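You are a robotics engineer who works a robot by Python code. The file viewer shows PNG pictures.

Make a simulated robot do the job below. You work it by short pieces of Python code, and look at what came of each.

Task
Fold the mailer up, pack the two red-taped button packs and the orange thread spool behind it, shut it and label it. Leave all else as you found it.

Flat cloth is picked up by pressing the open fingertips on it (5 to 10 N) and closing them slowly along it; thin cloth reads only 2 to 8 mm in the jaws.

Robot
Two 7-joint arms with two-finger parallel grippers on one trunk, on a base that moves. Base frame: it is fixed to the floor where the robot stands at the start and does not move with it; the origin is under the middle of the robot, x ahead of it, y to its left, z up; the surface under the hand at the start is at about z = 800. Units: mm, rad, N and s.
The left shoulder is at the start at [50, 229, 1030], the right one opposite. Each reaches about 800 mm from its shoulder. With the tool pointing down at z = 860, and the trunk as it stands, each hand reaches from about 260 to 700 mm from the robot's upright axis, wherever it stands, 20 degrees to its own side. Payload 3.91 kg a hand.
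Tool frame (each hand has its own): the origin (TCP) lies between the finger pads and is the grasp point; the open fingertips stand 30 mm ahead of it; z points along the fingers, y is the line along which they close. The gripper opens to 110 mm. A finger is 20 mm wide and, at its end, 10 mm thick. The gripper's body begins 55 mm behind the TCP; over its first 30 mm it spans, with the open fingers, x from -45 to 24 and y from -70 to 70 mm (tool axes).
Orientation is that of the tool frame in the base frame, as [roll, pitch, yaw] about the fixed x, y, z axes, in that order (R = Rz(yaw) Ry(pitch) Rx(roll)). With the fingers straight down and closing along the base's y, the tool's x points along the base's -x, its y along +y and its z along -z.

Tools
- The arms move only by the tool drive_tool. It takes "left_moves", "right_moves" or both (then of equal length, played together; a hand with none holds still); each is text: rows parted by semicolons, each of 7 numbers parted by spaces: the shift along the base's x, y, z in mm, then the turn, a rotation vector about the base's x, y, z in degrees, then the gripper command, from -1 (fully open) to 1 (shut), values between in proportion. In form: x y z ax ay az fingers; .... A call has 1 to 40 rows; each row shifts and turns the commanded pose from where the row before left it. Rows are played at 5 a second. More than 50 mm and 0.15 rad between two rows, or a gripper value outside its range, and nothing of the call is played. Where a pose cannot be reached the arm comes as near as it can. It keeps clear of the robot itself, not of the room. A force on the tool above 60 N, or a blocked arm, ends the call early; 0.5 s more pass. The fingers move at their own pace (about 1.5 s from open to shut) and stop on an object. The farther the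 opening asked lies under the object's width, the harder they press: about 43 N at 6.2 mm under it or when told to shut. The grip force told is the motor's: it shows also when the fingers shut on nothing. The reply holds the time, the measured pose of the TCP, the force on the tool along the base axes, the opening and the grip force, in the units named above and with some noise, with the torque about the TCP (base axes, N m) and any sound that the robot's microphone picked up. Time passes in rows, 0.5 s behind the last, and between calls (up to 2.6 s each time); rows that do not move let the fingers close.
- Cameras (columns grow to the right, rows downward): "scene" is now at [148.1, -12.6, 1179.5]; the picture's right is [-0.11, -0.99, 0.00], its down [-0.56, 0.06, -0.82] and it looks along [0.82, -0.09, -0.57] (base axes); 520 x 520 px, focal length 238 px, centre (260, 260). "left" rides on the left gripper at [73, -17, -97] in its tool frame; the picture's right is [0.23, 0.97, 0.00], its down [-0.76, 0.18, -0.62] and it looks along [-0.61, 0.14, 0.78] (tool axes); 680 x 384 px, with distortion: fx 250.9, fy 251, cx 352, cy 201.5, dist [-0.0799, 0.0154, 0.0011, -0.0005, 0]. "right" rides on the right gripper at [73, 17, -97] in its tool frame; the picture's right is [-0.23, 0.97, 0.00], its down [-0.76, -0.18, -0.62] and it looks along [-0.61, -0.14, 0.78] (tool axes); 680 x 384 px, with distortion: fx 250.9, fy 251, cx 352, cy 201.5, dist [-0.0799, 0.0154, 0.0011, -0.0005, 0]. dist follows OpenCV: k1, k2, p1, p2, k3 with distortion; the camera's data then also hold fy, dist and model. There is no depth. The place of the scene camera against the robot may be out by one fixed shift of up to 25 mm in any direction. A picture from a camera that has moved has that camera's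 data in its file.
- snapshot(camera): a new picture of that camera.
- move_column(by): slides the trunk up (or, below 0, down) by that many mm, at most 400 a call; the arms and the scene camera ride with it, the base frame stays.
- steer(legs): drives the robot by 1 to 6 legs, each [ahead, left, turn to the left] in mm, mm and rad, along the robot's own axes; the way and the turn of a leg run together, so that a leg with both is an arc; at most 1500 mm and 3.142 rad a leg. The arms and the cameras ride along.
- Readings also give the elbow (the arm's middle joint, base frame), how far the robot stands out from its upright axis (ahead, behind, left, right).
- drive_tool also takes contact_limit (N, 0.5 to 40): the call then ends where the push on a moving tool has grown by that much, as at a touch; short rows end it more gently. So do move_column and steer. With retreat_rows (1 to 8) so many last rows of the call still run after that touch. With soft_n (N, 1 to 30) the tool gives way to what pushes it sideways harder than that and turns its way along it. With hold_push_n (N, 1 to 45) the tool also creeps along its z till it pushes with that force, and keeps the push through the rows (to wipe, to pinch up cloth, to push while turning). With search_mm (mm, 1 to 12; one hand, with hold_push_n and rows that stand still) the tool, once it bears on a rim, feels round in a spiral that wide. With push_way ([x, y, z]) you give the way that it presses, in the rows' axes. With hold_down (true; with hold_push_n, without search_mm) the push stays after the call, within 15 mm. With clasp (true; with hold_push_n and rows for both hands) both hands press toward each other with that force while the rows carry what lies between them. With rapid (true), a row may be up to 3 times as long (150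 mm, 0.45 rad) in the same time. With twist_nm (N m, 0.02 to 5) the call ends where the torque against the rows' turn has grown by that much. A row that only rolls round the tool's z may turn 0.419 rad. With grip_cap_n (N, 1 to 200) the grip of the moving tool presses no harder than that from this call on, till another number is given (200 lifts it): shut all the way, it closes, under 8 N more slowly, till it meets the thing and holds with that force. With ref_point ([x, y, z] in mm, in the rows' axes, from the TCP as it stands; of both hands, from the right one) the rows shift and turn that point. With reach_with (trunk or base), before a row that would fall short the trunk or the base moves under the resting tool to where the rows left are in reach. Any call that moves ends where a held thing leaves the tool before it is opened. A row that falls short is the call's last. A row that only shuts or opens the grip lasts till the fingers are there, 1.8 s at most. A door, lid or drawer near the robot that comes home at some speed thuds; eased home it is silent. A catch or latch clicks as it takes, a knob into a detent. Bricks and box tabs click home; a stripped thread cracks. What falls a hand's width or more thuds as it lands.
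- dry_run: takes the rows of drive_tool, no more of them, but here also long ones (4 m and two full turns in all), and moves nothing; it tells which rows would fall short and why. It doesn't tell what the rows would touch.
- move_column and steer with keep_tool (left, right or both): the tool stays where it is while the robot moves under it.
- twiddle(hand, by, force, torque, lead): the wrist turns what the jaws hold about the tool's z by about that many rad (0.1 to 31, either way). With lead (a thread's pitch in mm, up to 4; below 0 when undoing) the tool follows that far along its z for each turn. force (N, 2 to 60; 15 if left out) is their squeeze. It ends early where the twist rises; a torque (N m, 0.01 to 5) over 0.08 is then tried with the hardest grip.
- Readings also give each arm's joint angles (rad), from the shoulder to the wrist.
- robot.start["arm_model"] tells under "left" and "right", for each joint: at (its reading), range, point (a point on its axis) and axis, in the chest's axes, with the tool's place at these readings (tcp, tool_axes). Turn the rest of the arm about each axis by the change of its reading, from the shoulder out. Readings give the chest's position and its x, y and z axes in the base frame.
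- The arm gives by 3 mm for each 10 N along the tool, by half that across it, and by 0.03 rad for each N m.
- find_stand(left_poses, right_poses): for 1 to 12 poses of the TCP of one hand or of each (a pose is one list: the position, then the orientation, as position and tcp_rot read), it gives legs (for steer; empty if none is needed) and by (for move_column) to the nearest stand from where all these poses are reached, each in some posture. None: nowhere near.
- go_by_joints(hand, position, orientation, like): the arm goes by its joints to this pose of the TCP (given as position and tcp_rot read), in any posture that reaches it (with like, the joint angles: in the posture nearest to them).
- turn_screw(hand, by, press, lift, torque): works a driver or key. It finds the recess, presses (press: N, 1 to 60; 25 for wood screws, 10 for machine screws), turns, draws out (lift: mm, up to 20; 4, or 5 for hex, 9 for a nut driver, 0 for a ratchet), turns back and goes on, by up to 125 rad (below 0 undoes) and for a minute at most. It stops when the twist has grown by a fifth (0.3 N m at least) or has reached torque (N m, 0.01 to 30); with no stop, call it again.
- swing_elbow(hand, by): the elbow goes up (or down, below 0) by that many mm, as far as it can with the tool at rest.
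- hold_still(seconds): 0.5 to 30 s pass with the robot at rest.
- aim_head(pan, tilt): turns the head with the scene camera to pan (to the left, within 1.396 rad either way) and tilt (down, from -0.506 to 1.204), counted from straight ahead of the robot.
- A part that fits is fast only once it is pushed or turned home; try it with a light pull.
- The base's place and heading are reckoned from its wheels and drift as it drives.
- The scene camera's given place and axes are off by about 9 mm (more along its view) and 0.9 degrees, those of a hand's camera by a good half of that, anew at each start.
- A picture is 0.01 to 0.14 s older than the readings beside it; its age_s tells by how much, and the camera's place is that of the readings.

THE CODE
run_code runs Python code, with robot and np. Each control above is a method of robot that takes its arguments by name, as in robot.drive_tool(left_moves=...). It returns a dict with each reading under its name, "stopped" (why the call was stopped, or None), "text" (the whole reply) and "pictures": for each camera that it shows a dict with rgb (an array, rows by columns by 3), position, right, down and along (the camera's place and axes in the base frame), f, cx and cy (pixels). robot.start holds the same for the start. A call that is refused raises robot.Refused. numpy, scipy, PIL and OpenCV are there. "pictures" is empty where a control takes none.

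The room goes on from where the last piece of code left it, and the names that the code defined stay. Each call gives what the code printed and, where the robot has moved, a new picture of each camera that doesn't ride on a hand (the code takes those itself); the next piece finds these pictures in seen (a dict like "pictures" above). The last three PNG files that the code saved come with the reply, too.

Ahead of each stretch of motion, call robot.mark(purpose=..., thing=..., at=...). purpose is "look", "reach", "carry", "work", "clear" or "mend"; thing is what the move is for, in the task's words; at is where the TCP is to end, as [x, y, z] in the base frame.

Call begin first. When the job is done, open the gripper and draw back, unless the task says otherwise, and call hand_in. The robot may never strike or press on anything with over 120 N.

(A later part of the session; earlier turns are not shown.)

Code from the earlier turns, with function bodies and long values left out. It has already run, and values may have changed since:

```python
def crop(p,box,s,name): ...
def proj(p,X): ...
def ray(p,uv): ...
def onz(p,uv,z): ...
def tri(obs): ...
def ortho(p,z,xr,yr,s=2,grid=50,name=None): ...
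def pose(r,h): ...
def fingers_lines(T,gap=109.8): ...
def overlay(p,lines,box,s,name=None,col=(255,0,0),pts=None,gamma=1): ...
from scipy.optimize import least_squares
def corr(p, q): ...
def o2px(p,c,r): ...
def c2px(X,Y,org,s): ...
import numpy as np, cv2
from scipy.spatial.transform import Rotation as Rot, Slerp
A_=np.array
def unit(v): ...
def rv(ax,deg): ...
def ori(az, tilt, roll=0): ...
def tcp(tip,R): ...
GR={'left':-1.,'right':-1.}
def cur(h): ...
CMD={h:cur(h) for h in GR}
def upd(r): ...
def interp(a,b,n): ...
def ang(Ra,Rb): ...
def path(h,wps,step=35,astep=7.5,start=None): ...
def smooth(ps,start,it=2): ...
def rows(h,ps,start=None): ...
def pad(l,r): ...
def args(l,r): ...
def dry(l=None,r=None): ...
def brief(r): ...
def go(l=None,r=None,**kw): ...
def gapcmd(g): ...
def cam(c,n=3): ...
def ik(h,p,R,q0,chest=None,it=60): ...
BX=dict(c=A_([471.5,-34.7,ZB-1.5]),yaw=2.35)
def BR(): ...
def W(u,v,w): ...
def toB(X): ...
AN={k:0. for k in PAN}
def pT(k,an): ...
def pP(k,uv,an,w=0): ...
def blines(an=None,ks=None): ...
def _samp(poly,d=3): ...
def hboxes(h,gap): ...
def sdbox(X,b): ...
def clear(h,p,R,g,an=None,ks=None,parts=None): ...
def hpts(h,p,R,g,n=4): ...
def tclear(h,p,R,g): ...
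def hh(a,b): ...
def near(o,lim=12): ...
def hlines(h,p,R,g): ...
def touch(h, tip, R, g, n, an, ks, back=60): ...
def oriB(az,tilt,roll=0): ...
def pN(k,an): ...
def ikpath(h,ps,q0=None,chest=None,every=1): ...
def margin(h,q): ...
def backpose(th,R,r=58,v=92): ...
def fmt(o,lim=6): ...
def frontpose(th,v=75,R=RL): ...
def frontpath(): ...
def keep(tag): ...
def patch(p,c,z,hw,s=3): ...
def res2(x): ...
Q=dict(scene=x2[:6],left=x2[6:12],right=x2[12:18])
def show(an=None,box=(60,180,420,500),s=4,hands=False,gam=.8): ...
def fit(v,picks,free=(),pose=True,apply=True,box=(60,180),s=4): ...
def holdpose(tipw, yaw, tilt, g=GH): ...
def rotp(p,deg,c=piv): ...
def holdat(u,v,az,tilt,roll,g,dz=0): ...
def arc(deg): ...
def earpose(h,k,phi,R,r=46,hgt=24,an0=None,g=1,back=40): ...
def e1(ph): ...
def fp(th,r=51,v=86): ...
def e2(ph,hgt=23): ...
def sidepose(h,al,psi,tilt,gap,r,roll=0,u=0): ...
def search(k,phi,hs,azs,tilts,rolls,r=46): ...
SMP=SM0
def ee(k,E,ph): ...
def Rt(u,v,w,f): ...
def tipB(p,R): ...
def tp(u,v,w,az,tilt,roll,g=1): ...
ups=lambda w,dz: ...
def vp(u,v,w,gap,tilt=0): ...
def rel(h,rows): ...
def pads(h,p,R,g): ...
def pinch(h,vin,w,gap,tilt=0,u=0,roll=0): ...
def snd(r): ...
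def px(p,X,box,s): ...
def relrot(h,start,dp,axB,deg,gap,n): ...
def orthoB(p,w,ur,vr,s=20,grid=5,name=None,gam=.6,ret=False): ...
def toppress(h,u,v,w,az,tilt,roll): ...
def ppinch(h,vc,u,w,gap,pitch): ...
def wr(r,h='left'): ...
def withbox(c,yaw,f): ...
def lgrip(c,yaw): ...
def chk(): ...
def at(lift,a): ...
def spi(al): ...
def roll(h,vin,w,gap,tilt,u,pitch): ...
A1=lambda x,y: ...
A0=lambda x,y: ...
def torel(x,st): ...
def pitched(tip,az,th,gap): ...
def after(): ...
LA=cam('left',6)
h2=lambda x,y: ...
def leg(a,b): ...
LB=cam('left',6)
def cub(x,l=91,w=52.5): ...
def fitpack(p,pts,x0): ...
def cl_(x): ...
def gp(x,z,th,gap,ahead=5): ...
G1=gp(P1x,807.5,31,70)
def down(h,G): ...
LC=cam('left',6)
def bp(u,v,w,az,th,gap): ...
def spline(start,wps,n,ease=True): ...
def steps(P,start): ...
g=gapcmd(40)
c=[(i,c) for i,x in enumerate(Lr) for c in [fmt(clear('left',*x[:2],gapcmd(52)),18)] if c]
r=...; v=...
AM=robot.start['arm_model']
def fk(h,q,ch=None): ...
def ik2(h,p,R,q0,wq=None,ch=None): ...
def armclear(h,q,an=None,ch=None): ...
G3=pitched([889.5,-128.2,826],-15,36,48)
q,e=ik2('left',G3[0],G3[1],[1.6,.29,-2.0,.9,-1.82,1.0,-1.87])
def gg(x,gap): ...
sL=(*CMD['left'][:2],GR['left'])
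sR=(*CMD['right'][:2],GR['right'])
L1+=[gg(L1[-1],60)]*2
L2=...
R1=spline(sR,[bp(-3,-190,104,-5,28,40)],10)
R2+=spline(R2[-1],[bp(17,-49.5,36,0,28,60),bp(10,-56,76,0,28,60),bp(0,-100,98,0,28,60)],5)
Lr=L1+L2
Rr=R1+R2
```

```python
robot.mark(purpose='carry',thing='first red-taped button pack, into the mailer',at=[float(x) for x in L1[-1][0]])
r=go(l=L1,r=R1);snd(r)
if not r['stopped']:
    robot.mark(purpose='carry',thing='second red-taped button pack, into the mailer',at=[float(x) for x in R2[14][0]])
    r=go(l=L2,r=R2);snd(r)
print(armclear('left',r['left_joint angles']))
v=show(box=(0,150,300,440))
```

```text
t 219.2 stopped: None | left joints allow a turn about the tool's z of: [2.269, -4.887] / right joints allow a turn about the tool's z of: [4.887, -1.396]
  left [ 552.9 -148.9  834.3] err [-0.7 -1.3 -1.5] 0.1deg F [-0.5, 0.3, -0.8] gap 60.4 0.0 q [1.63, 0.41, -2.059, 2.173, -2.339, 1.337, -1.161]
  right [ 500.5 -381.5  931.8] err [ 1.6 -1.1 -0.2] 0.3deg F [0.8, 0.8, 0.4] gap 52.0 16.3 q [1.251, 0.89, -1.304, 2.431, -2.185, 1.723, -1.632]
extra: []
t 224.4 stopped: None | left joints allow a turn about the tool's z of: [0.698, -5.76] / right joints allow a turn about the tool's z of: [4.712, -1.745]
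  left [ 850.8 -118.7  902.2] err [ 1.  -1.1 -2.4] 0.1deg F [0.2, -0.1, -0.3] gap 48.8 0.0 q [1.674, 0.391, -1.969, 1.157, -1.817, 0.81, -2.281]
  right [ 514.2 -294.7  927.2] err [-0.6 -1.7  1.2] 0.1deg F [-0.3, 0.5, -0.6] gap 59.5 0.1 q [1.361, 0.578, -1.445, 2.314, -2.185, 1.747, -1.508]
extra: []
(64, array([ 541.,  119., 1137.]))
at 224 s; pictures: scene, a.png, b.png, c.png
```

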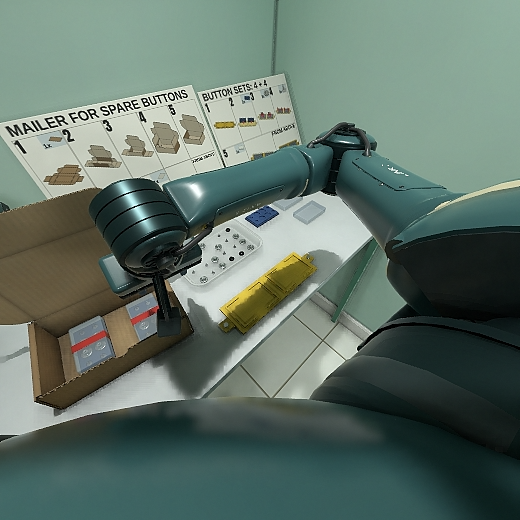

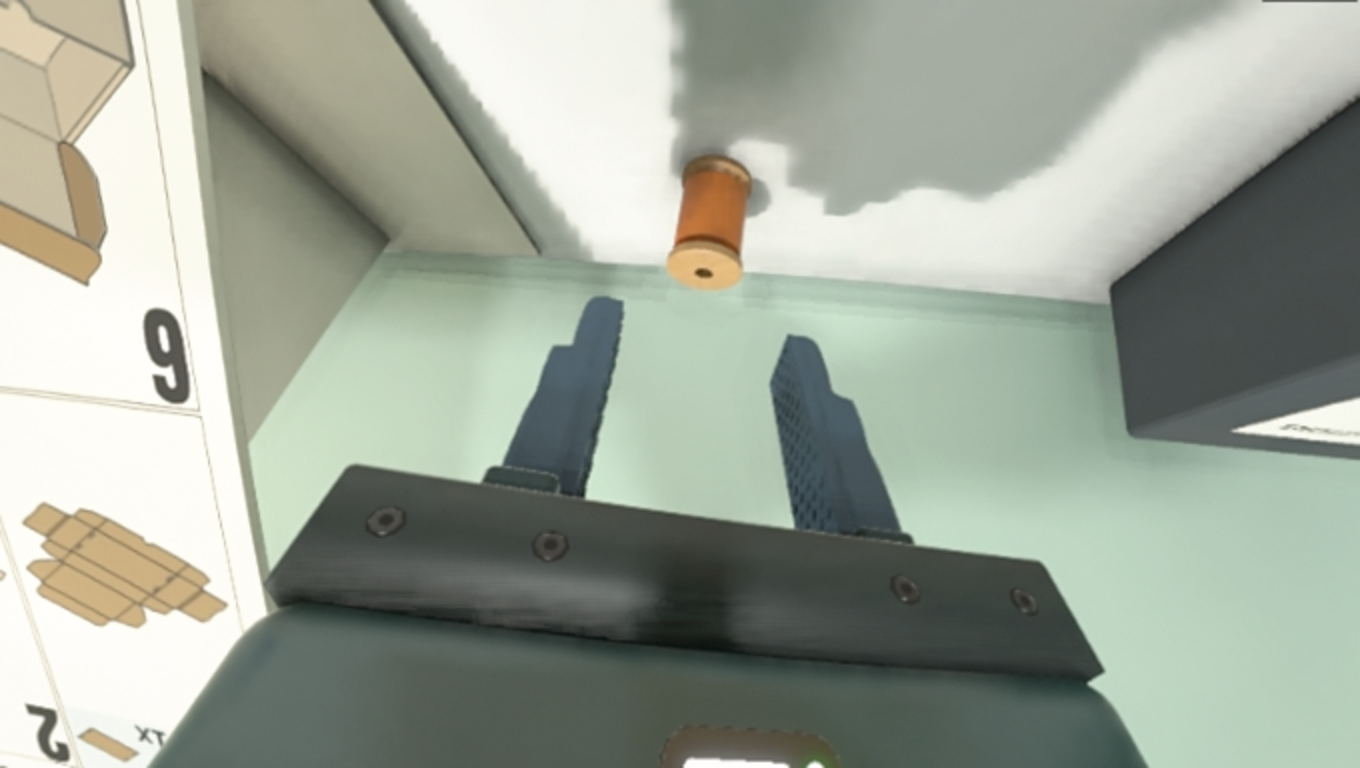

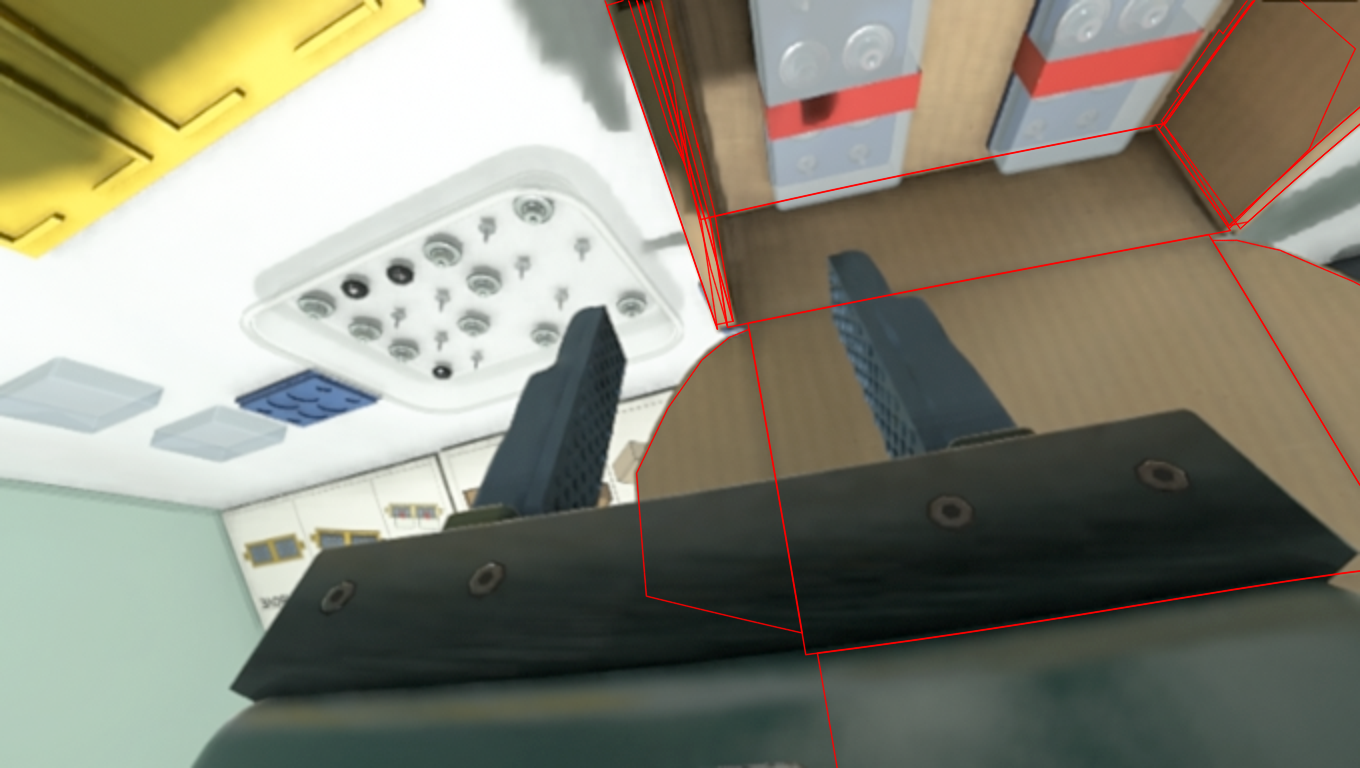

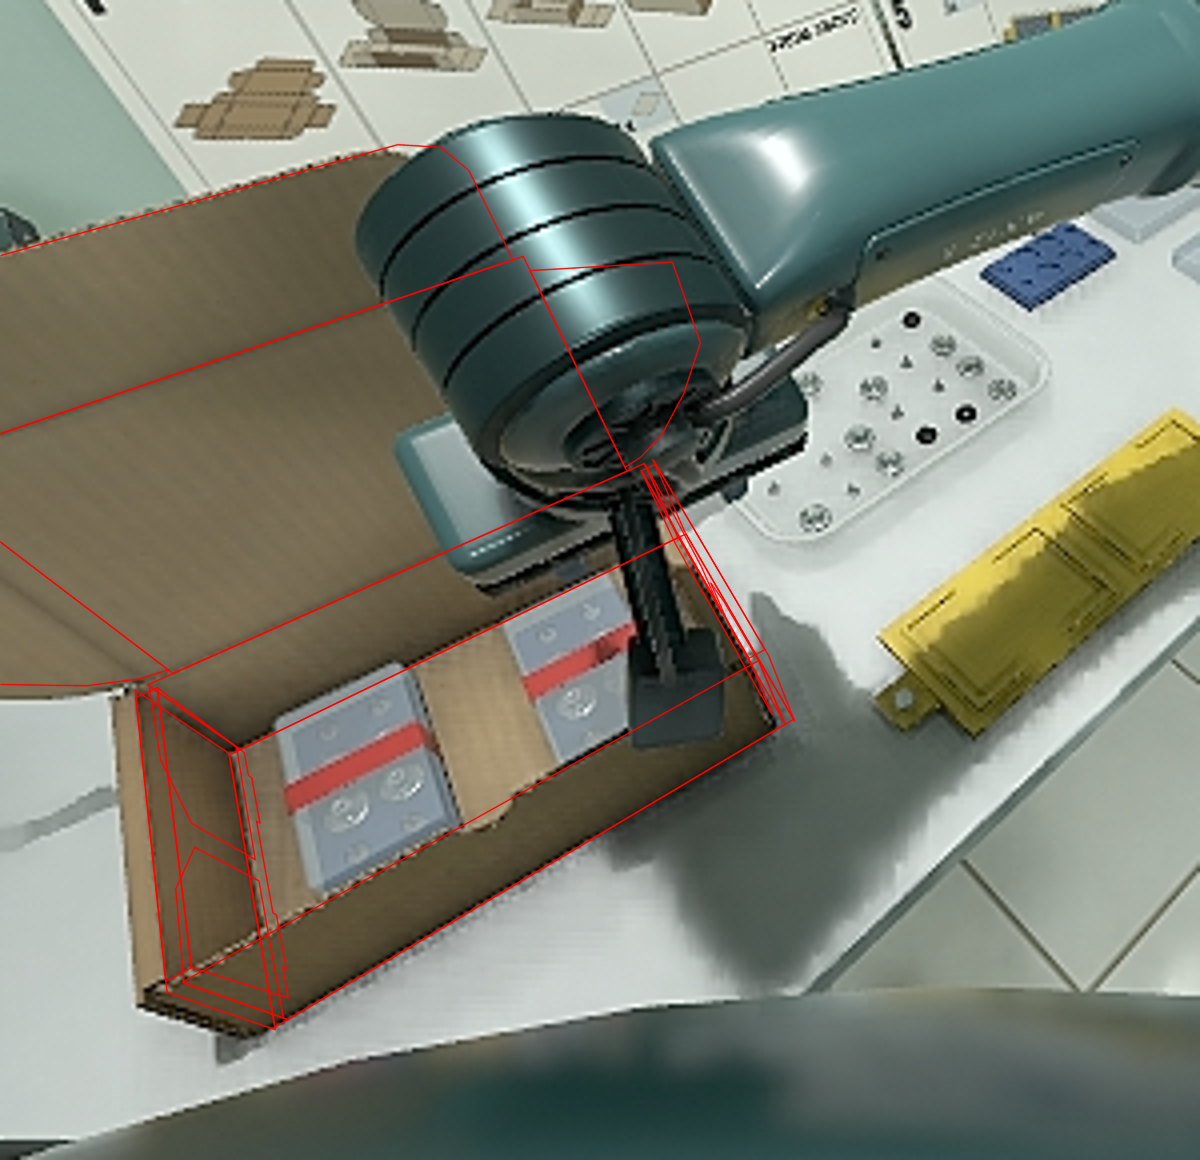

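```python
LD=corr(v['L'],Q['left'])
print(tri([(LD,h2(704,273)),(LC,h2(139,270)),(LB,h2(389,64))]),onz(LD,h2(717,156),800).round(1))
X,_=tri([(LD,h2(704,273)),(LC,h2(139,270)),(LB,h2(389,64))])
SPL=A_([X[0],X[1]]);az=-15;d=A_([np.cos(np.radians(az)),np.sin(np.radians(az))])
print(SPL)
```

```text
(array([ 890.393, -128.284,  839.906]), [array([ 1.2, -0.6]), array([-1.2, -0.2]), array([-1.3,  0.1])]) [ 874.4 -128.3  800. ]
[ 890.393 -128.284]
at 224 s; pictures: none, as the robot has not moved
```

```python
SPL=A_([888.,-128.6]);tip=[*(SPL+7*d),827.];G3=pitched(tip,az,36,48)
sL=(*CMD['left'][:2],GR['left'])
Lr=spline(sL,[(G3[0]-G3[1][:,2]*18+[0,0,6],G3[1],G3[2]),G3],5)
robot.mark(purpose='reach',thing='orange thread spool',at=[float(x) for x in G3[0]])
r=go(l=Lr+[Lr[-1]]);snd(r)
LE=cam('left',2);overlay(LE,[],(200,80,520,280),4,'a.png',gamma=.8)
r=go(l=[gg(G3,15)]*2,grip_cap_n=14);snd(r)
LE=cam('left',2);overlay(LE,[],(200,80,520,280),4,'b.png',gamma=.8)
```

```text
t 226.0 stopped: None | left joints allow a turn about the tool's z of: [0.524, -5.585]
  left [ 877.4 -127.   850.7] err [-0.3 -1.2 -0.6] 0.1deg F [-0.6, 0.1, 0.5] gap 48.8 0.1 q [1.534, 0.267, -1.95, 0.885, -1.772, 0.726, -2.416]
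  right [ 514.3 -294.6  927. ] err [-0.5 -1.6  1. ] 0.1deg F [-0.9, -0.1, 1.1] gap 59.5 0.0 q [1.36, 0.578, -1.445, 2.314, -2.187, 1.747, -1.508]
extra: []
t 228.2 stopped: None | left joints allow a turn about the tool's z of: [0.524, -5.585]
  left [ 877.3 -127.3  850.6] err [-0.4 -1.5 -0.7] 0.1deg F [-0.3, -0.2, 0.0] gap 27.2 11.5 q [1.532, 0.267, -1.95, 0.885, -1.772, 0.726, -2.416]
  right [ 514.3 -294.7  927. ] err [-0.5 -1.7  1. ] 0.1deg F [0.0, 0.0, 0.0] gap 59.5 0.1 q [1.36, 0.578, -1.445, 2.314, -2.187, 1.747, -1.508]
extra: []
at 228 s; pictures: scene, a.png, b.png
```

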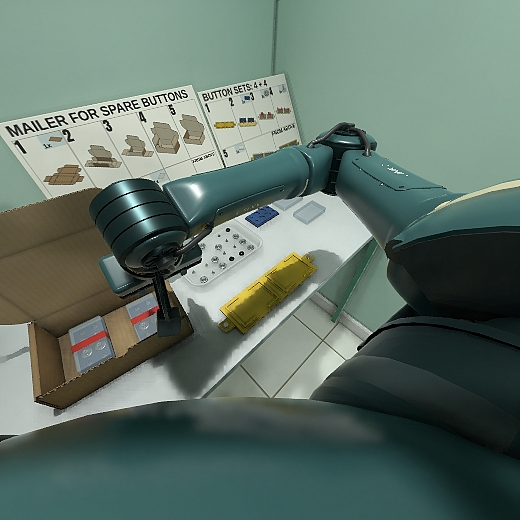

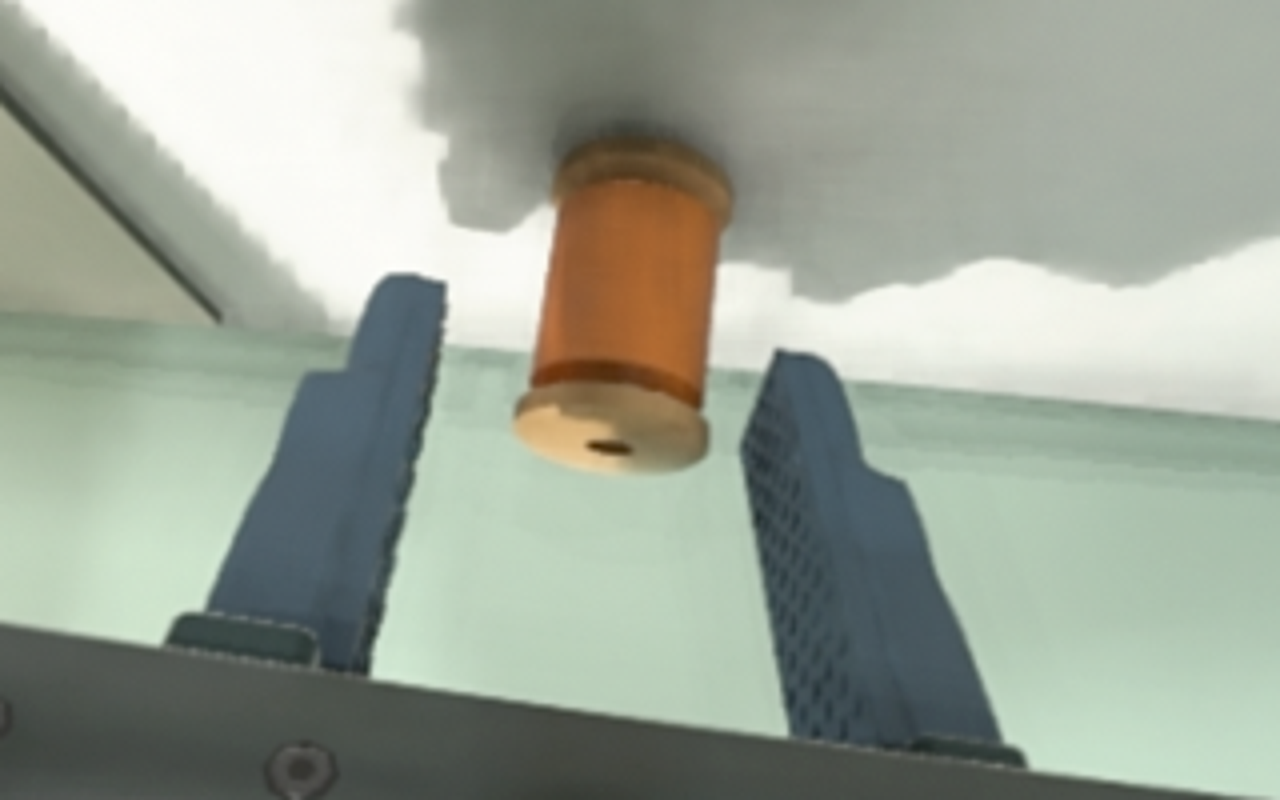

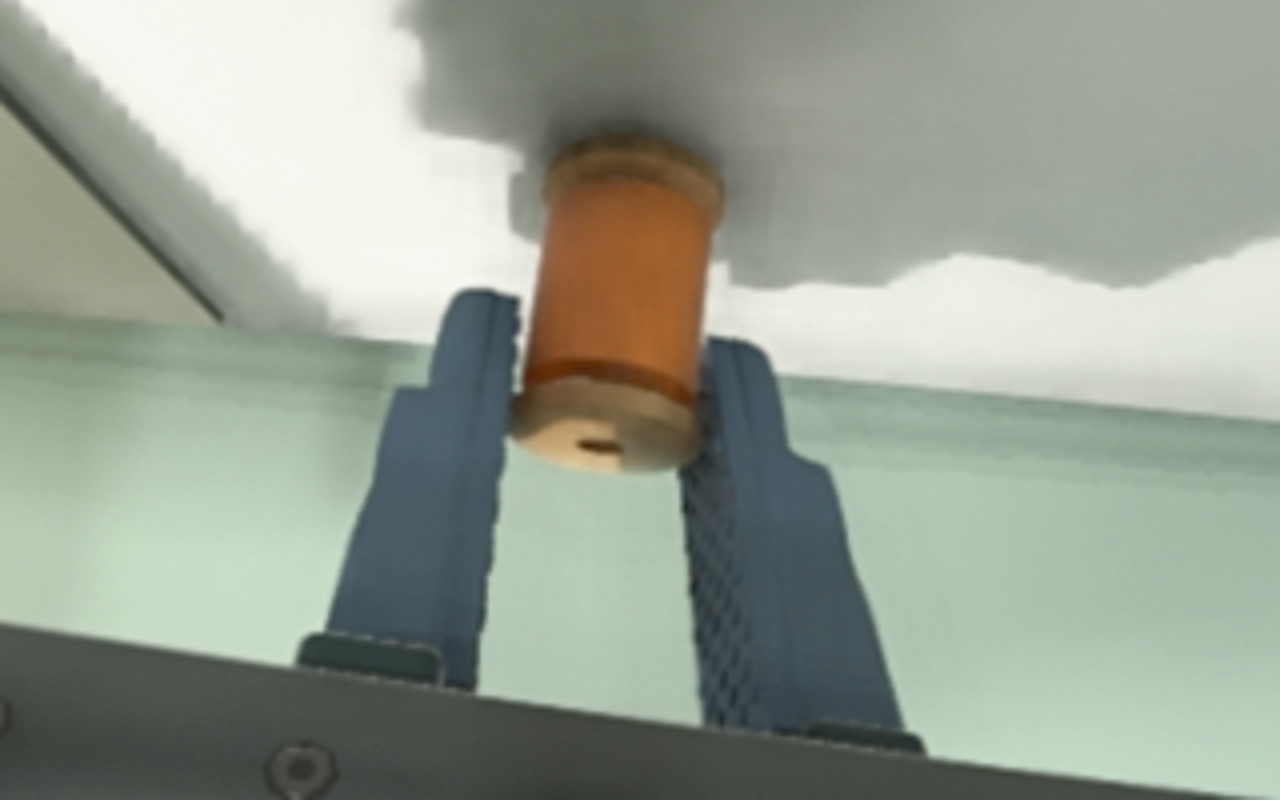

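```python
HU,HW=66.8,61.8
def lidax(e):
    e=np.radians(e);return A_([-np.cos(e),0,np.sin(e)]),A_([np.sin(e),0,np.cos(e)])
def wingpose(h,e,th,gap,s=86,d=33,t=8,dw=0):
    sg=1 if h=='left' else -1;S,N=lidax(e);V=A_([0,sg,0.]);th=np.radians(th);t=np.radians(t)
    D=np.cos(th)*V-np.sin(th)*N;z=-(np.cos(t)*S+np.sin(t)*D);x=-np.cos(t)*D+np.sin(t)*S
    R=BR()@np.stack([x,np.cross(z,x),z],1);tip=A_([HU,0,HW+dw])+96.3*V+s*S+d*D
    return (tcp(W(*tip),R),R,gapcmd(gap))
st=r['robot x, y, heading'];print(st)
back=120;fw=A_([np.cos(st[2]),np.sin(st[2]),0]);CH=(A_(r['chest position'])-back*fw,A_(r['chest axes']).T)
seq=[(91,0),(91,30),(91,60),(91,94),(75,94),(58,94),(42,94)]
for h in('left','right'):
    q=A_(r[h+'_joint angles']);q=A_([1.75,.5,-1.8,1.6,-1.8,1.6,-.5]) if h=='left' else A_([1.45,.6,-1.4,1.6,-1.8,1.6,-1.])
    for e,th in seq:
        x=wingpose(h,e,th,4);q,er=ik2(h,x[0],x[1],q,ch=CH)
        an={'lid':90-e,'wingL':th,'wingR':th}
        print(h,e,th,q.round(2),round(er,1),{k:v_ for k,v_ in fmt(clear(h,*x,an),14).items() if not k.startswith('wing')})
print([hh(wingpose('left',e,th,4),wingpose('right',e,th,4)) for e,th in seq])
```

```text
[150.4, -155.6, -0.154]
left 91 0 [ 1.78  0.44 -1.78  1.11 -1.23  1.48 -0.93] 0.0 {}
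left 91 30 [ 1.8   0.51 -1.78  1.3  -1.3   1.41 -0.28] 0.0 {}
left 91 60 [ 1.82  0.51 -1.78  1.41 -1.38  1.4   0.36] 0.0 {}
left 91 94 [ 1.83  0.44 -1.79  1.42 -1.43  1.44  1.03] 0.0 {}
left 75 94 [ 1.82  0.58 -1.79  1.81 -1.78  1.32  1.35] 0.0 {}
left 58 94 [ 1.7   0.65 -1.81  2.1  -2.27  1.36  1.67] 0.0 {}
left 42 94 [ 1.48  0.66 -1.84  2.24 -2.81  1.51  1.84] 0.0 {}
right 91 0 [ 1.58  0.35 -1.39  1.05 -1.54  1.66 -0.86] 0.0 {}
right 91 30 [ 1.57  0.42 -1.39  1.25 -1.58  1.62 -0.22] 0.0 {}
right 91 60 [ 1.57  0.41 -1.39  1.36 -1.65  1.63  0.4 ] 0.0 {}
right 91 94 [ 1.57  0.33 -1.39  1.35 -1.72  1.68  1.06] 0.0 {}
right 75 94 [ 1.5   0.47 -1.4   1.75 -1.99  1.6   1.3 ] 0.0 {}
right 58 94 [ 1.35  0.53 -1.42  2.04 -2.42  1.61  1.49] 0.0 {}
right 42 94 [ 1.31  0.55 -1.66  2.17 -2.85  1.6   1.72] 0.0 {}
[np.float64(86.6), np.float64(93.8), np.float64(100.9), np.float64(51.6), np.float64(51.6), np.float64(51.6), np.float64(51.6)]
at 228 s; pictures: none, as the robot has not moved
```

```python
import inspect
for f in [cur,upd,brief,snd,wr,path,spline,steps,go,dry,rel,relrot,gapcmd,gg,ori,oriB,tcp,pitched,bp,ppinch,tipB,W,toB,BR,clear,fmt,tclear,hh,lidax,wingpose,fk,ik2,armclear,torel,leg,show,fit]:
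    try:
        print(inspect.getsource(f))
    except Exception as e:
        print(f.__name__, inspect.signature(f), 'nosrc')
print(BX,AN,HU,HW)
v=show(AN,(150,150,400,400),3) if False else None
```

```text
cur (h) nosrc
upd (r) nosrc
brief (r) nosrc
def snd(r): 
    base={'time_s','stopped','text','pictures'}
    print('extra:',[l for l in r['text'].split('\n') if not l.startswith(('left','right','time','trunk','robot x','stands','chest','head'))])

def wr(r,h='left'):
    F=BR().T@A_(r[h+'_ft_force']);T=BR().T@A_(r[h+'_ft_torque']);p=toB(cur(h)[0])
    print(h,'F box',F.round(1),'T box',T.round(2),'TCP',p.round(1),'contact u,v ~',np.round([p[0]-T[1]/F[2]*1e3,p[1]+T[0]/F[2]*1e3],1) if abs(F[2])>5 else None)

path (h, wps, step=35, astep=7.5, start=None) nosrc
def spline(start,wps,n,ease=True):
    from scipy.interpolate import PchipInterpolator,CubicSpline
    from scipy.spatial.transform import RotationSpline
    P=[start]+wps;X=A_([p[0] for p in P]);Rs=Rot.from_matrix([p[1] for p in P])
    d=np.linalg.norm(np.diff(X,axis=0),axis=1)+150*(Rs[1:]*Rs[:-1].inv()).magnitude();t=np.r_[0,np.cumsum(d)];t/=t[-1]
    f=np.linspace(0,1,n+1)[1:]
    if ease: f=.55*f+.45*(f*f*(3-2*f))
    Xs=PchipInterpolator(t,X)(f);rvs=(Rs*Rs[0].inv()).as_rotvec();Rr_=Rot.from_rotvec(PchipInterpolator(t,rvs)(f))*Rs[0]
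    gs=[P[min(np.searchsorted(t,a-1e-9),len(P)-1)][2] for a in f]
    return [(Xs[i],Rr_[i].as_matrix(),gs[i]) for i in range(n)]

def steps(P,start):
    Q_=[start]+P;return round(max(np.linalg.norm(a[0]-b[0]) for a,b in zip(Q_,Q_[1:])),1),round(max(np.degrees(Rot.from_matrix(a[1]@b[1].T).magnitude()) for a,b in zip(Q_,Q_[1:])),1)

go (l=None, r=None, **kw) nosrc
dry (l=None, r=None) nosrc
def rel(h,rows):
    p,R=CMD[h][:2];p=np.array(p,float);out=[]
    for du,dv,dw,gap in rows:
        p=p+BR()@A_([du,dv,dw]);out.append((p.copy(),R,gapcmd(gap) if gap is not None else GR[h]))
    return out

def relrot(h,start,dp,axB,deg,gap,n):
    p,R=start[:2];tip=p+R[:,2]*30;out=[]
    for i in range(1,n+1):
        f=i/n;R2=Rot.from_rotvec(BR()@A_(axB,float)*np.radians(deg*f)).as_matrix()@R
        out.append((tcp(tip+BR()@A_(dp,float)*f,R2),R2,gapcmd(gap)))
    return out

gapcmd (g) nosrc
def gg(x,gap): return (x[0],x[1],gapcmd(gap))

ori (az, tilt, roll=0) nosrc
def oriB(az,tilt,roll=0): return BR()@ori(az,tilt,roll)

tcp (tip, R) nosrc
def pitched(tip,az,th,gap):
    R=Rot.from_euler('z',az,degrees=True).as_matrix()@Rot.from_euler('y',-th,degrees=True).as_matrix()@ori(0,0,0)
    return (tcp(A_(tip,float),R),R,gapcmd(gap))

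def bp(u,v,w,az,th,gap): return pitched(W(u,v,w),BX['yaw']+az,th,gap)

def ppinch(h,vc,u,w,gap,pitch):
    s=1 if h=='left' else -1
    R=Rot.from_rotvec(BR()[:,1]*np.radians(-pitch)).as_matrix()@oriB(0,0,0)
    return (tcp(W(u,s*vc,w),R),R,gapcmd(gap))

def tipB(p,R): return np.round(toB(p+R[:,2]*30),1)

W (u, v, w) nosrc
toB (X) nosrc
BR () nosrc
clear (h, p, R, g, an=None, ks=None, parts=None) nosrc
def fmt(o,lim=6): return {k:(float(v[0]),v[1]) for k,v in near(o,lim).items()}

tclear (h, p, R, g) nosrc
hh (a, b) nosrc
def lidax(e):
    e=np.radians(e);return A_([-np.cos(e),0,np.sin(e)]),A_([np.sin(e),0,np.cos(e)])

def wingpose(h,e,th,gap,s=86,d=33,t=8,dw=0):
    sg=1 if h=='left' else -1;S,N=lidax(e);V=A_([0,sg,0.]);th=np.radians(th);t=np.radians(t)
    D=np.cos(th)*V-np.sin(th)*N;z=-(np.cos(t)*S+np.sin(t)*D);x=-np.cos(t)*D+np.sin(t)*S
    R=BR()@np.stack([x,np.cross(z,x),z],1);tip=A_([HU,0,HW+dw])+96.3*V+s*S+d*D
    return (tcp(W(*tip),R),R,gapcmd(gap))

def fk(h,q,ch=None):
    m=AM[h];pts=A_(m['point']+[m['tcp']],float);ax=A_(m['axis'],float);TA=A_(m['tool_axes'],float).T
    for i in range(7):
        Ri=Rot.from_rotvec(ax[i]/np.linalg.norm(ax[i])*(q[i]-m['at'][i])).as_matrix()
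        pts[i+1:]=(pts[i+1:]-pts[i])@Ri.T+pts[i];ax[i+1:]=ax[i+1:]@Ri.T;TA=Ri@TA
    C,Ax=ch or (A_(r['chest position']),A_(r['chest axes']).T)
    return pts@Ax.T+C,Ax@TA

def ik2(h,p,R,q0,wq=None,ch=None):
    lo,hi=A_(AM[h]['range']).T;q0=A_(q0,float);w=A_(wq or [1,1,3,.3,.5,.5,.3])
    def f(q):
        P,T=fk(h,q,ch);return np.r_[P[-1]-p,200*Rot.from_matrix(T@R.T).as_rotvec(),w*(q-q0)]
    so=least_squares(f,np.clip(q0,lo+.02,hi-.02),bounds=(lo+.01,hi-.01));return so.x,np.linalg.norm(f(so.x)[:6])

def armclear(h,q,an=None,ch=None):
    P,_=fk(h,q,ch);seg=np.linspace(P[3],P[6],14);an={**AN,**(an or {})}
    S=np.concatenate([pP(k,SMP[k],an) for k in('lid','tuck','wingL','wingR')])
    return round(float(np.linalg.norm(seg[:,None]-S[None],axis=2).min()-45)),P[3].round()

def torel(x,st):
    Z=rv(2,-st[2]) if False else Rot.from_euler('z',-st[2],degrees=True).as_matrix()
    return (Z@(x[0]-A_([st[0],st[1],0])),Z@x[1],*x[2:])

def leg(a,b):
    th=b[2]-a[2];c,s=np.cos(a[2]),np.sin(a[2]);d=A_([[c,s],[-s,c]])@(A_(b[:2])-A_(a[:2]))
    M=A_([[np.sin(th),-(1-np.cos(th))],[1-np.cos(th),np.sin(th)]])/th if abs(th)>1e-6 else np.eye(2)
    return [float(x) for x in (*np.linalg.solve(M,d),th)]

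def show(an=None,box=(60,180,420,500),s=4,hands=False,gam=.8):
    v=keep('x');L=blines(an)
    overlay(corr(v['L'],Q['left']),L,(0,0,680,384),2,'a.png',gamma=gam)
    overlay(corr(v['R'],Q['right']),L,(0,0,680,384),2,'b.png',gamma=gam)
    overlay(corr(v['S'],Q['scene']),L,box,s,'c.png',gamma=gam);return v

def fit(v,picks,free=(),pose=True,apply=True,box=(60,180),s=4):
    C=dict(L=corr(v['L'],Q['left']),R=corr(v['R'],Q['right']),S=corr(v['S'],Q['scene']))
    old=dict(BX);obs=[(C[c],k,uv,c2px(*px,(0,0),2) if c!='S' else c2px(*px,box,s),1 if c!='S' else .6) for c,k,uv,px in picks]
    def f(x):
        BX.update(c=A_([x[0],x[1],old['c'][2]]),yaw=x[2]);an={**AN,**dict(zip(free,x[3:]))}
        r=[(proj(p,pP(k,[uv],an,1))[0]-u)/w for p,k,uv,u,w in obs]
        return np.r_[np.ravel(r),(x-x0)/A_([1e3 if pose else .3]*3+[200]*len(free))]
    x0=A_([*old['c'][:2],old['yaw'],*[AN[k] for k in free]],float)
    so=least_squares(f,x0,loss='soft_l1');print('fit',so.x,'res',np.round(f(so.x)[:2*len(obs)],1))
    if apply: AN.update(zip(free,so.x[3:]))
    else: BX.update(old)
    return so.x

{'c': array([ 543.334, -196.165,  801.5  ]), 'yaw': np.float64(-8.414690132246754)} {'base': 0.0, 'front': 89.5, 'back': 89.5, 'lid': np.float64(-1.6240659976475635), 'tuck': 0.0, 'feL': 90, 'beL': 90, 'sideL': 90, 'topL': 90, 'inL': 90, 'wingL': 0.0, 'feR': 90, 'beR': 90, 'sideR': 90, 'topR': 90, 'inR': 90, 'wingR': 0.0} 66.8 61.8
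at 228 s; pictures: none, as the robot has not moved
```

```python
v=show(AN,(0,0,520,520),2)
print(r['text'])
print(CMD,GR)
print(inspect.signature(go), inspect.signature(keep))
import dis
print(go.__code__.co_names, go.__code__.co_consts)
```

```text
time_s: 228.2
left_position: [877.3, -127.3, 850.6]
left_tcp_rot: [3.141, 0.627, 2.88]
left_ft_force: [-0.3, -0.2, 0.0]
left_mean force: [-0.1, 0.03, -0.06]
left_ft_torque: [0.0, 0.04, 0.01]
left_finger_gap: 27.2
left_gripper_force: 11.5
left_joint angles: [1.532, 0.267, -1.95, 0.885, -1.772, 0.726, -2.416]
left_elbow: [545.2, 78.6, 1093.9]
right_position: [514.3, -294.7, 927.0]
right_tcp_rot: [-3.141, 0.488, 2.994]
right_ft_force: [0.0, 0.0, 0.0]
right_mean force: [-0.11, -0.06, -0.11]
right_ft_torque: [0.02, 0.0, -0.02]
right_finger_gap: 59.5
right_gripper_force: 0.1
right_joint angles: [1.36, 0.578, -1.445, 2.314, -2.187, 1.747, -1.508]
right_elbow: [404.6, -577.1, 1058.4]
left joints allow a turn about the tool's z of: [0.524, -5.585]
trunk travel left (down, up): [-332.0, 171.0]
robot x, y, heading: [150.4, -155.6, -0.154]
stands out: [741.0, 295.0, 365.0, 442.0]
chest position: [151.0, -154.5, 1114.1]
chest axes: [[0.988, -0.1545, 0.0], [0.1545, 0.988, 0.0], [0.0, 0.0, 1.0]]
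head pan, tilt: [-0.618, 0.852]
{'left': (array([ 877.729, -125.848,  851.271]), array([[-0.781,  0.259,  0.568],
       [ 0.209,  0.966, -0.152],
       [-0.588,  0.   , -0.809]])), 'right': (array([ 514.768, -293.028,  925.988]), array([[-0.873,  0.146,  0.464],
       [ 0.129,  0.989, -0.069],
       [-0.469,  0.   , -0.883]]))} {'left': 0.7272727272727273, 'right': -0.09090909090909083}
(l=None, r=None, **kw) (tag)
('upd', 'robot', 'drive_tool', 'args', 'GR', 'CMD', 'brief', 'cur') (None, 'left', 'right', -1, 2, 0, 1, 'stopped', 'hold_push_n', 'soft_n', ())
at 228 s; pictures: a.png, b.png, c.png
```

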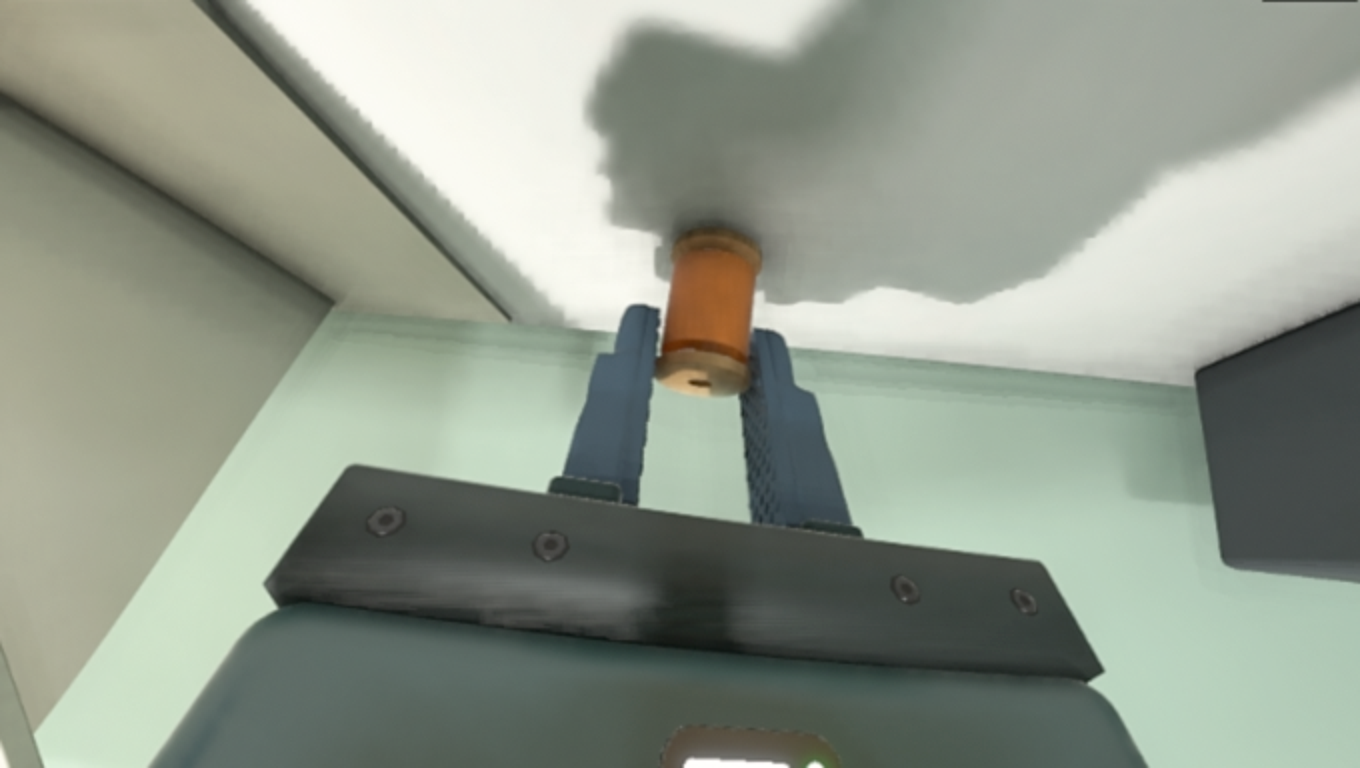

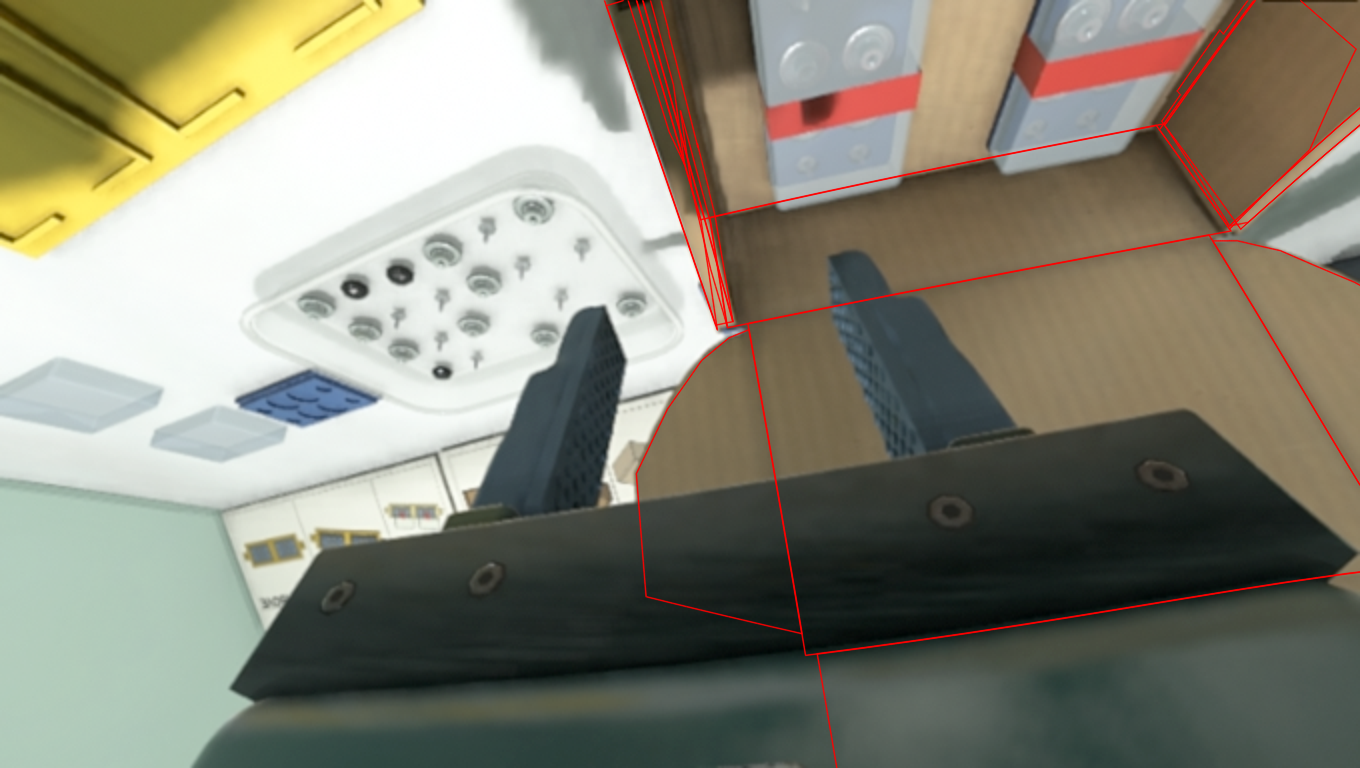

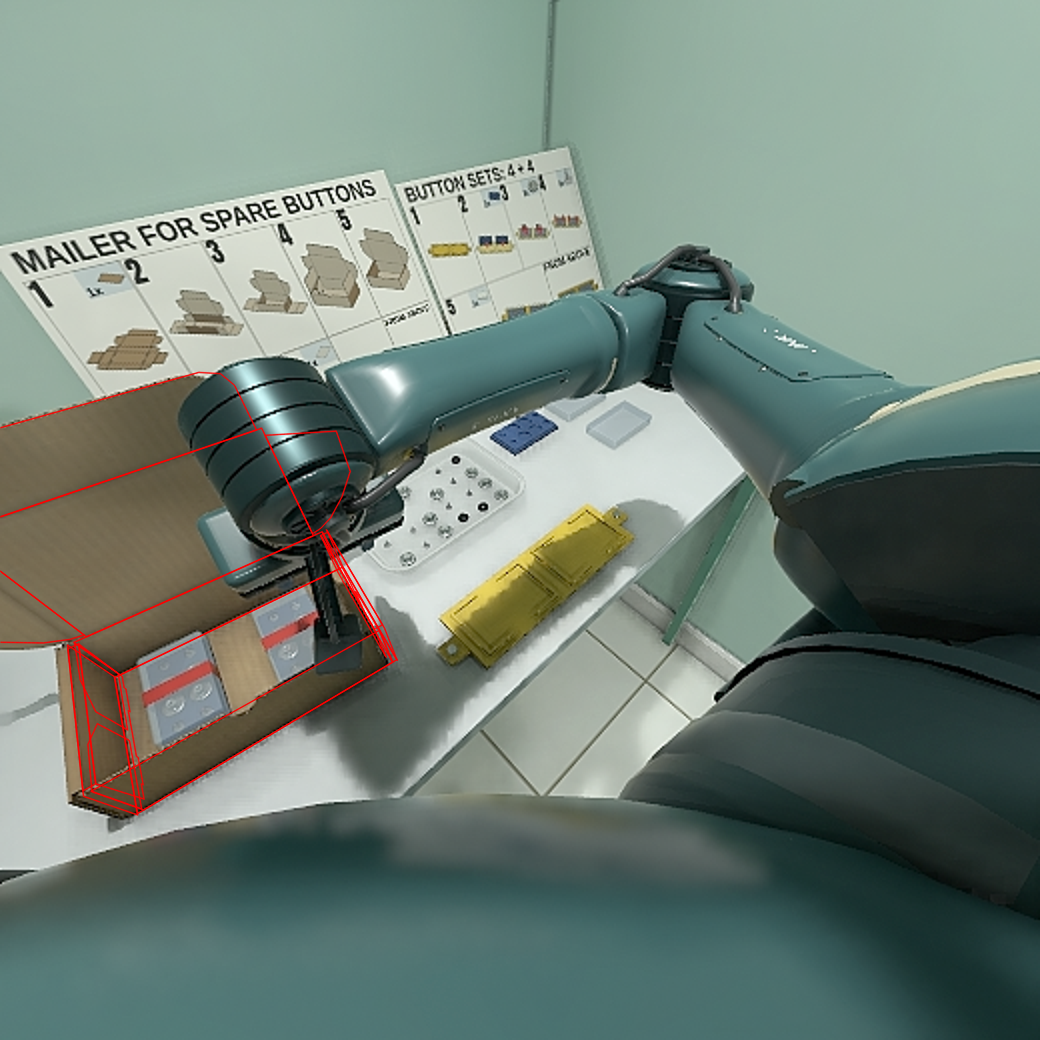

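```python
g=GR['left']
S0=(*CMD['left'][:2],g)
def wg(x): return (x[0],x[1],g)
wps=[wg(pitched([886,-127,860],-15,36,0)),wg(pitched([840,-70,897],-12,36,0)),wg(bp(195,250,112,0,36,0))]
P=spline(S0,wps,9)
print(steps(P,S0))
q=r['left_joint angles']
for p in P:
    q,e=ik2('left',p[0],p[1],q)
    print(tipB(*p[:2]),(p[0]+30*p[1][:,2]).round(),fmt(clear('left',p[0],p[1],27),60),armclear('left',q),round(e,1),q.round(2))
print(dry(l=P))
print(r.keys())
```

```text
(np.float64(33.5), np.float64(1.4))
[333.6 117.1  46. ] [ 891. -129.  847.] {'tuck': (47.3, 'wr')} (49, array([ 545.,   91., 1109.])) 0.0 [ 1.58  0.3  -1.95  0.95 -1.77  0.75 -2.39]
[324.9 120.5  64.5] [ 882. -124.  866.] {'tuck': (39.8, 'wr')} (60, array([ 544.,  105., 1123.])) 0.0 [ 1.62  0.35 -1.95  1.04 -1.79  0.79 -2.35]
[308.1 134.9  79.6] [ 868. -108.  881.] {'lid': (58.2, 'cam'), 'tuck': (35.3, 'wr'), 'wingL': (56.3, 'cam')} (69, array([ 538.,  131., 1136.])) 0.0 [ 1.67  0.43 -1.95  1.18 -1.83  0.82 -2.28]
[285.9 157.4  91.4] [849. -82. 893.] {'lid': (47.2, 'cam'), 'tuck': (36.3, 'wr'), 'wingL': (34.3, 'cam')} (73, array([ 529.,  163., 1146.])) 0.0 [ 1.71  0.54 -1.95  1.34 -1.89  0.86 -2.2 ]
[264.3 178.6  99. ] [831. -58. 900.] {'lid': (51.3, 'cam'), 'tuck': (43.2, 'wr'), 'wingL': (13.1, 'cam')} (73, array([ 517.,  191., 1152.])) 0.0 [ 1.74  0.63 -1.95  1.47 -1.93  0.89 -2.15]
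[243.6 199.3 105. ] [813. -35. 907.] {'tuck': (56.7, 'wr'), 'wingL': (12.5, 'cam')} (72, array([ 503.,  217., 1155.])) 0.0 [ 1.77  0.73 -1.95  1.58 -1.97  0.92 -2.12]
[224.3 219.1 109.3] [797. -12. 911.] {'wingL': (29.4, 'cam')} (73, array([ 489.,  240., 1156.])) 0.0 [ 1.79  0.81 -1.95  1.67 -1.99  0.95 -2.1 ]
[207.6 236.5 111.5] [783.   7. 913.] {'wingL': (44.8, 'cam')} (79, array([ 474.,  259., 1155.])) 0.0 [ 1.8   0.89 -1.95  1.75 -2.01  0.96 -2.09]
[195. 250. 112.] [773.  23. 914.] {'wingL': (55.2, 'body')} (85, array([ 463.,  273., 1153.])) 0.0 [ 1.81  0.95 -1.95  1.8  -2.03  0.98 -2.09]
every row is in reach
every row is in reach
dict_keys(['stopped', 'text', 'time_s', 'left_position', 'left_tcp_rot', 'left_ft_force', 'left_mean force', 'left_ft_torque', 'left_finger_gap', 'left_gripper_force', 'left_joint angles', 'left_elbow', 'right_position', 'right_tcp_rot', 'right_ft_force', 'right_mean force', 'right_ft_torque', 'right_finger_gap', 'right_gripper_force', 'right_joint angles', 'right_elbow', "left joints allow a turn about the tool's z of", 'trunk travel left (down, up)', 'robot x, y, heading', 'stands out', 'chest position', 'chest axes', 'head pan, tilt', 'pictures'])
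at 228 s; pictures: scene
```

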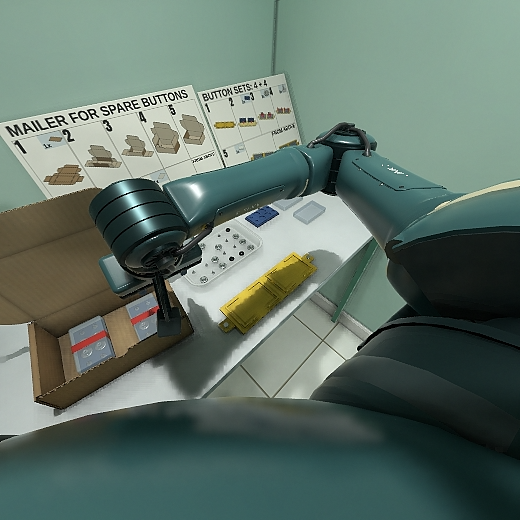

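```python
wps=[wg(pitched([886,-126,860],-15,36,0)),wg(pitched([848,-52,900],-12,36,0)),wg(bp(195,252,112,0,36,0))]
P=spline(S0,wps,8)
print(steps(P,S0))
q=r['left_joint angles'];ok=True
for p in P:
    q,e=ik2('left',p[0],p[1],q)
    c=clear('left',p[0],p[1],27)
    print(tipB(*p[:2]),(p[0]+30*p[1][:,2]).round(),fmt(c,45),armclear('left',q)[0])
    ok&=min(v[0] for v in c.values())>18
print(ok)
if ok:
    robot.mark(purpose='carry',thing='orange thread spool',at=[float(x) for x in P[-1][0]])
    r=go(l=P);snd(r)
    v=show(AN,(0,0,520,520),2)
```

```text
(np.float64(38.9), np.float64(1.5))
[332.5 117.8  48.9] [ 889. -128.  850.] {} 51
[322.3 125.4  68.6] [ 881. -119.  870.] {'tuck': (39.4, 'wr')} 64
[306.  150.2  85.1] [868. -92. 887.] {'tuck': (43.4, 'wr')} 76
[285.2 181.4  96.8] [852. -58. 898.] {'wingL': (33.7, 'cam')} 85
[262.2 204.9 103.6] [833. -32. 905.] {'wingL': (24.6, 'cam')} 86
[237.2 225.  108.7] [811.  -8. 910.] {'wingL': (36.7, 'cam')} 83
[213.6 240.9 111.4] [790.  11. 913.] {} 84
[195. 252. 112.] [773.  25. 914.] {} 86
True
t 230.2 stopped: None | left joints allow a turn about the tool's z of: [1.047, -5.236]
  left [755.7  26.4 938.2] err [ 0.  -0.8  0.4] 0.3deg F [-0.5, -1.0, -0.6] gap 27.2 11.6 q [1.88, 0.932, -2.042, 1.801, -1.995, 0.937, -2.073]
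  right [ 514.6 -294.7  926.8] err [-0.2 -1.7  0.8] 0.1deg F [-0.5, -1.4, 0.1] gap 59.5 0.0 q [1.36, 0.578, -1.445, 2.314, -2.187, 1.745, -1.51]
extra: []
at 230 s; pictures: scene, a.png, b.png, c.png
```

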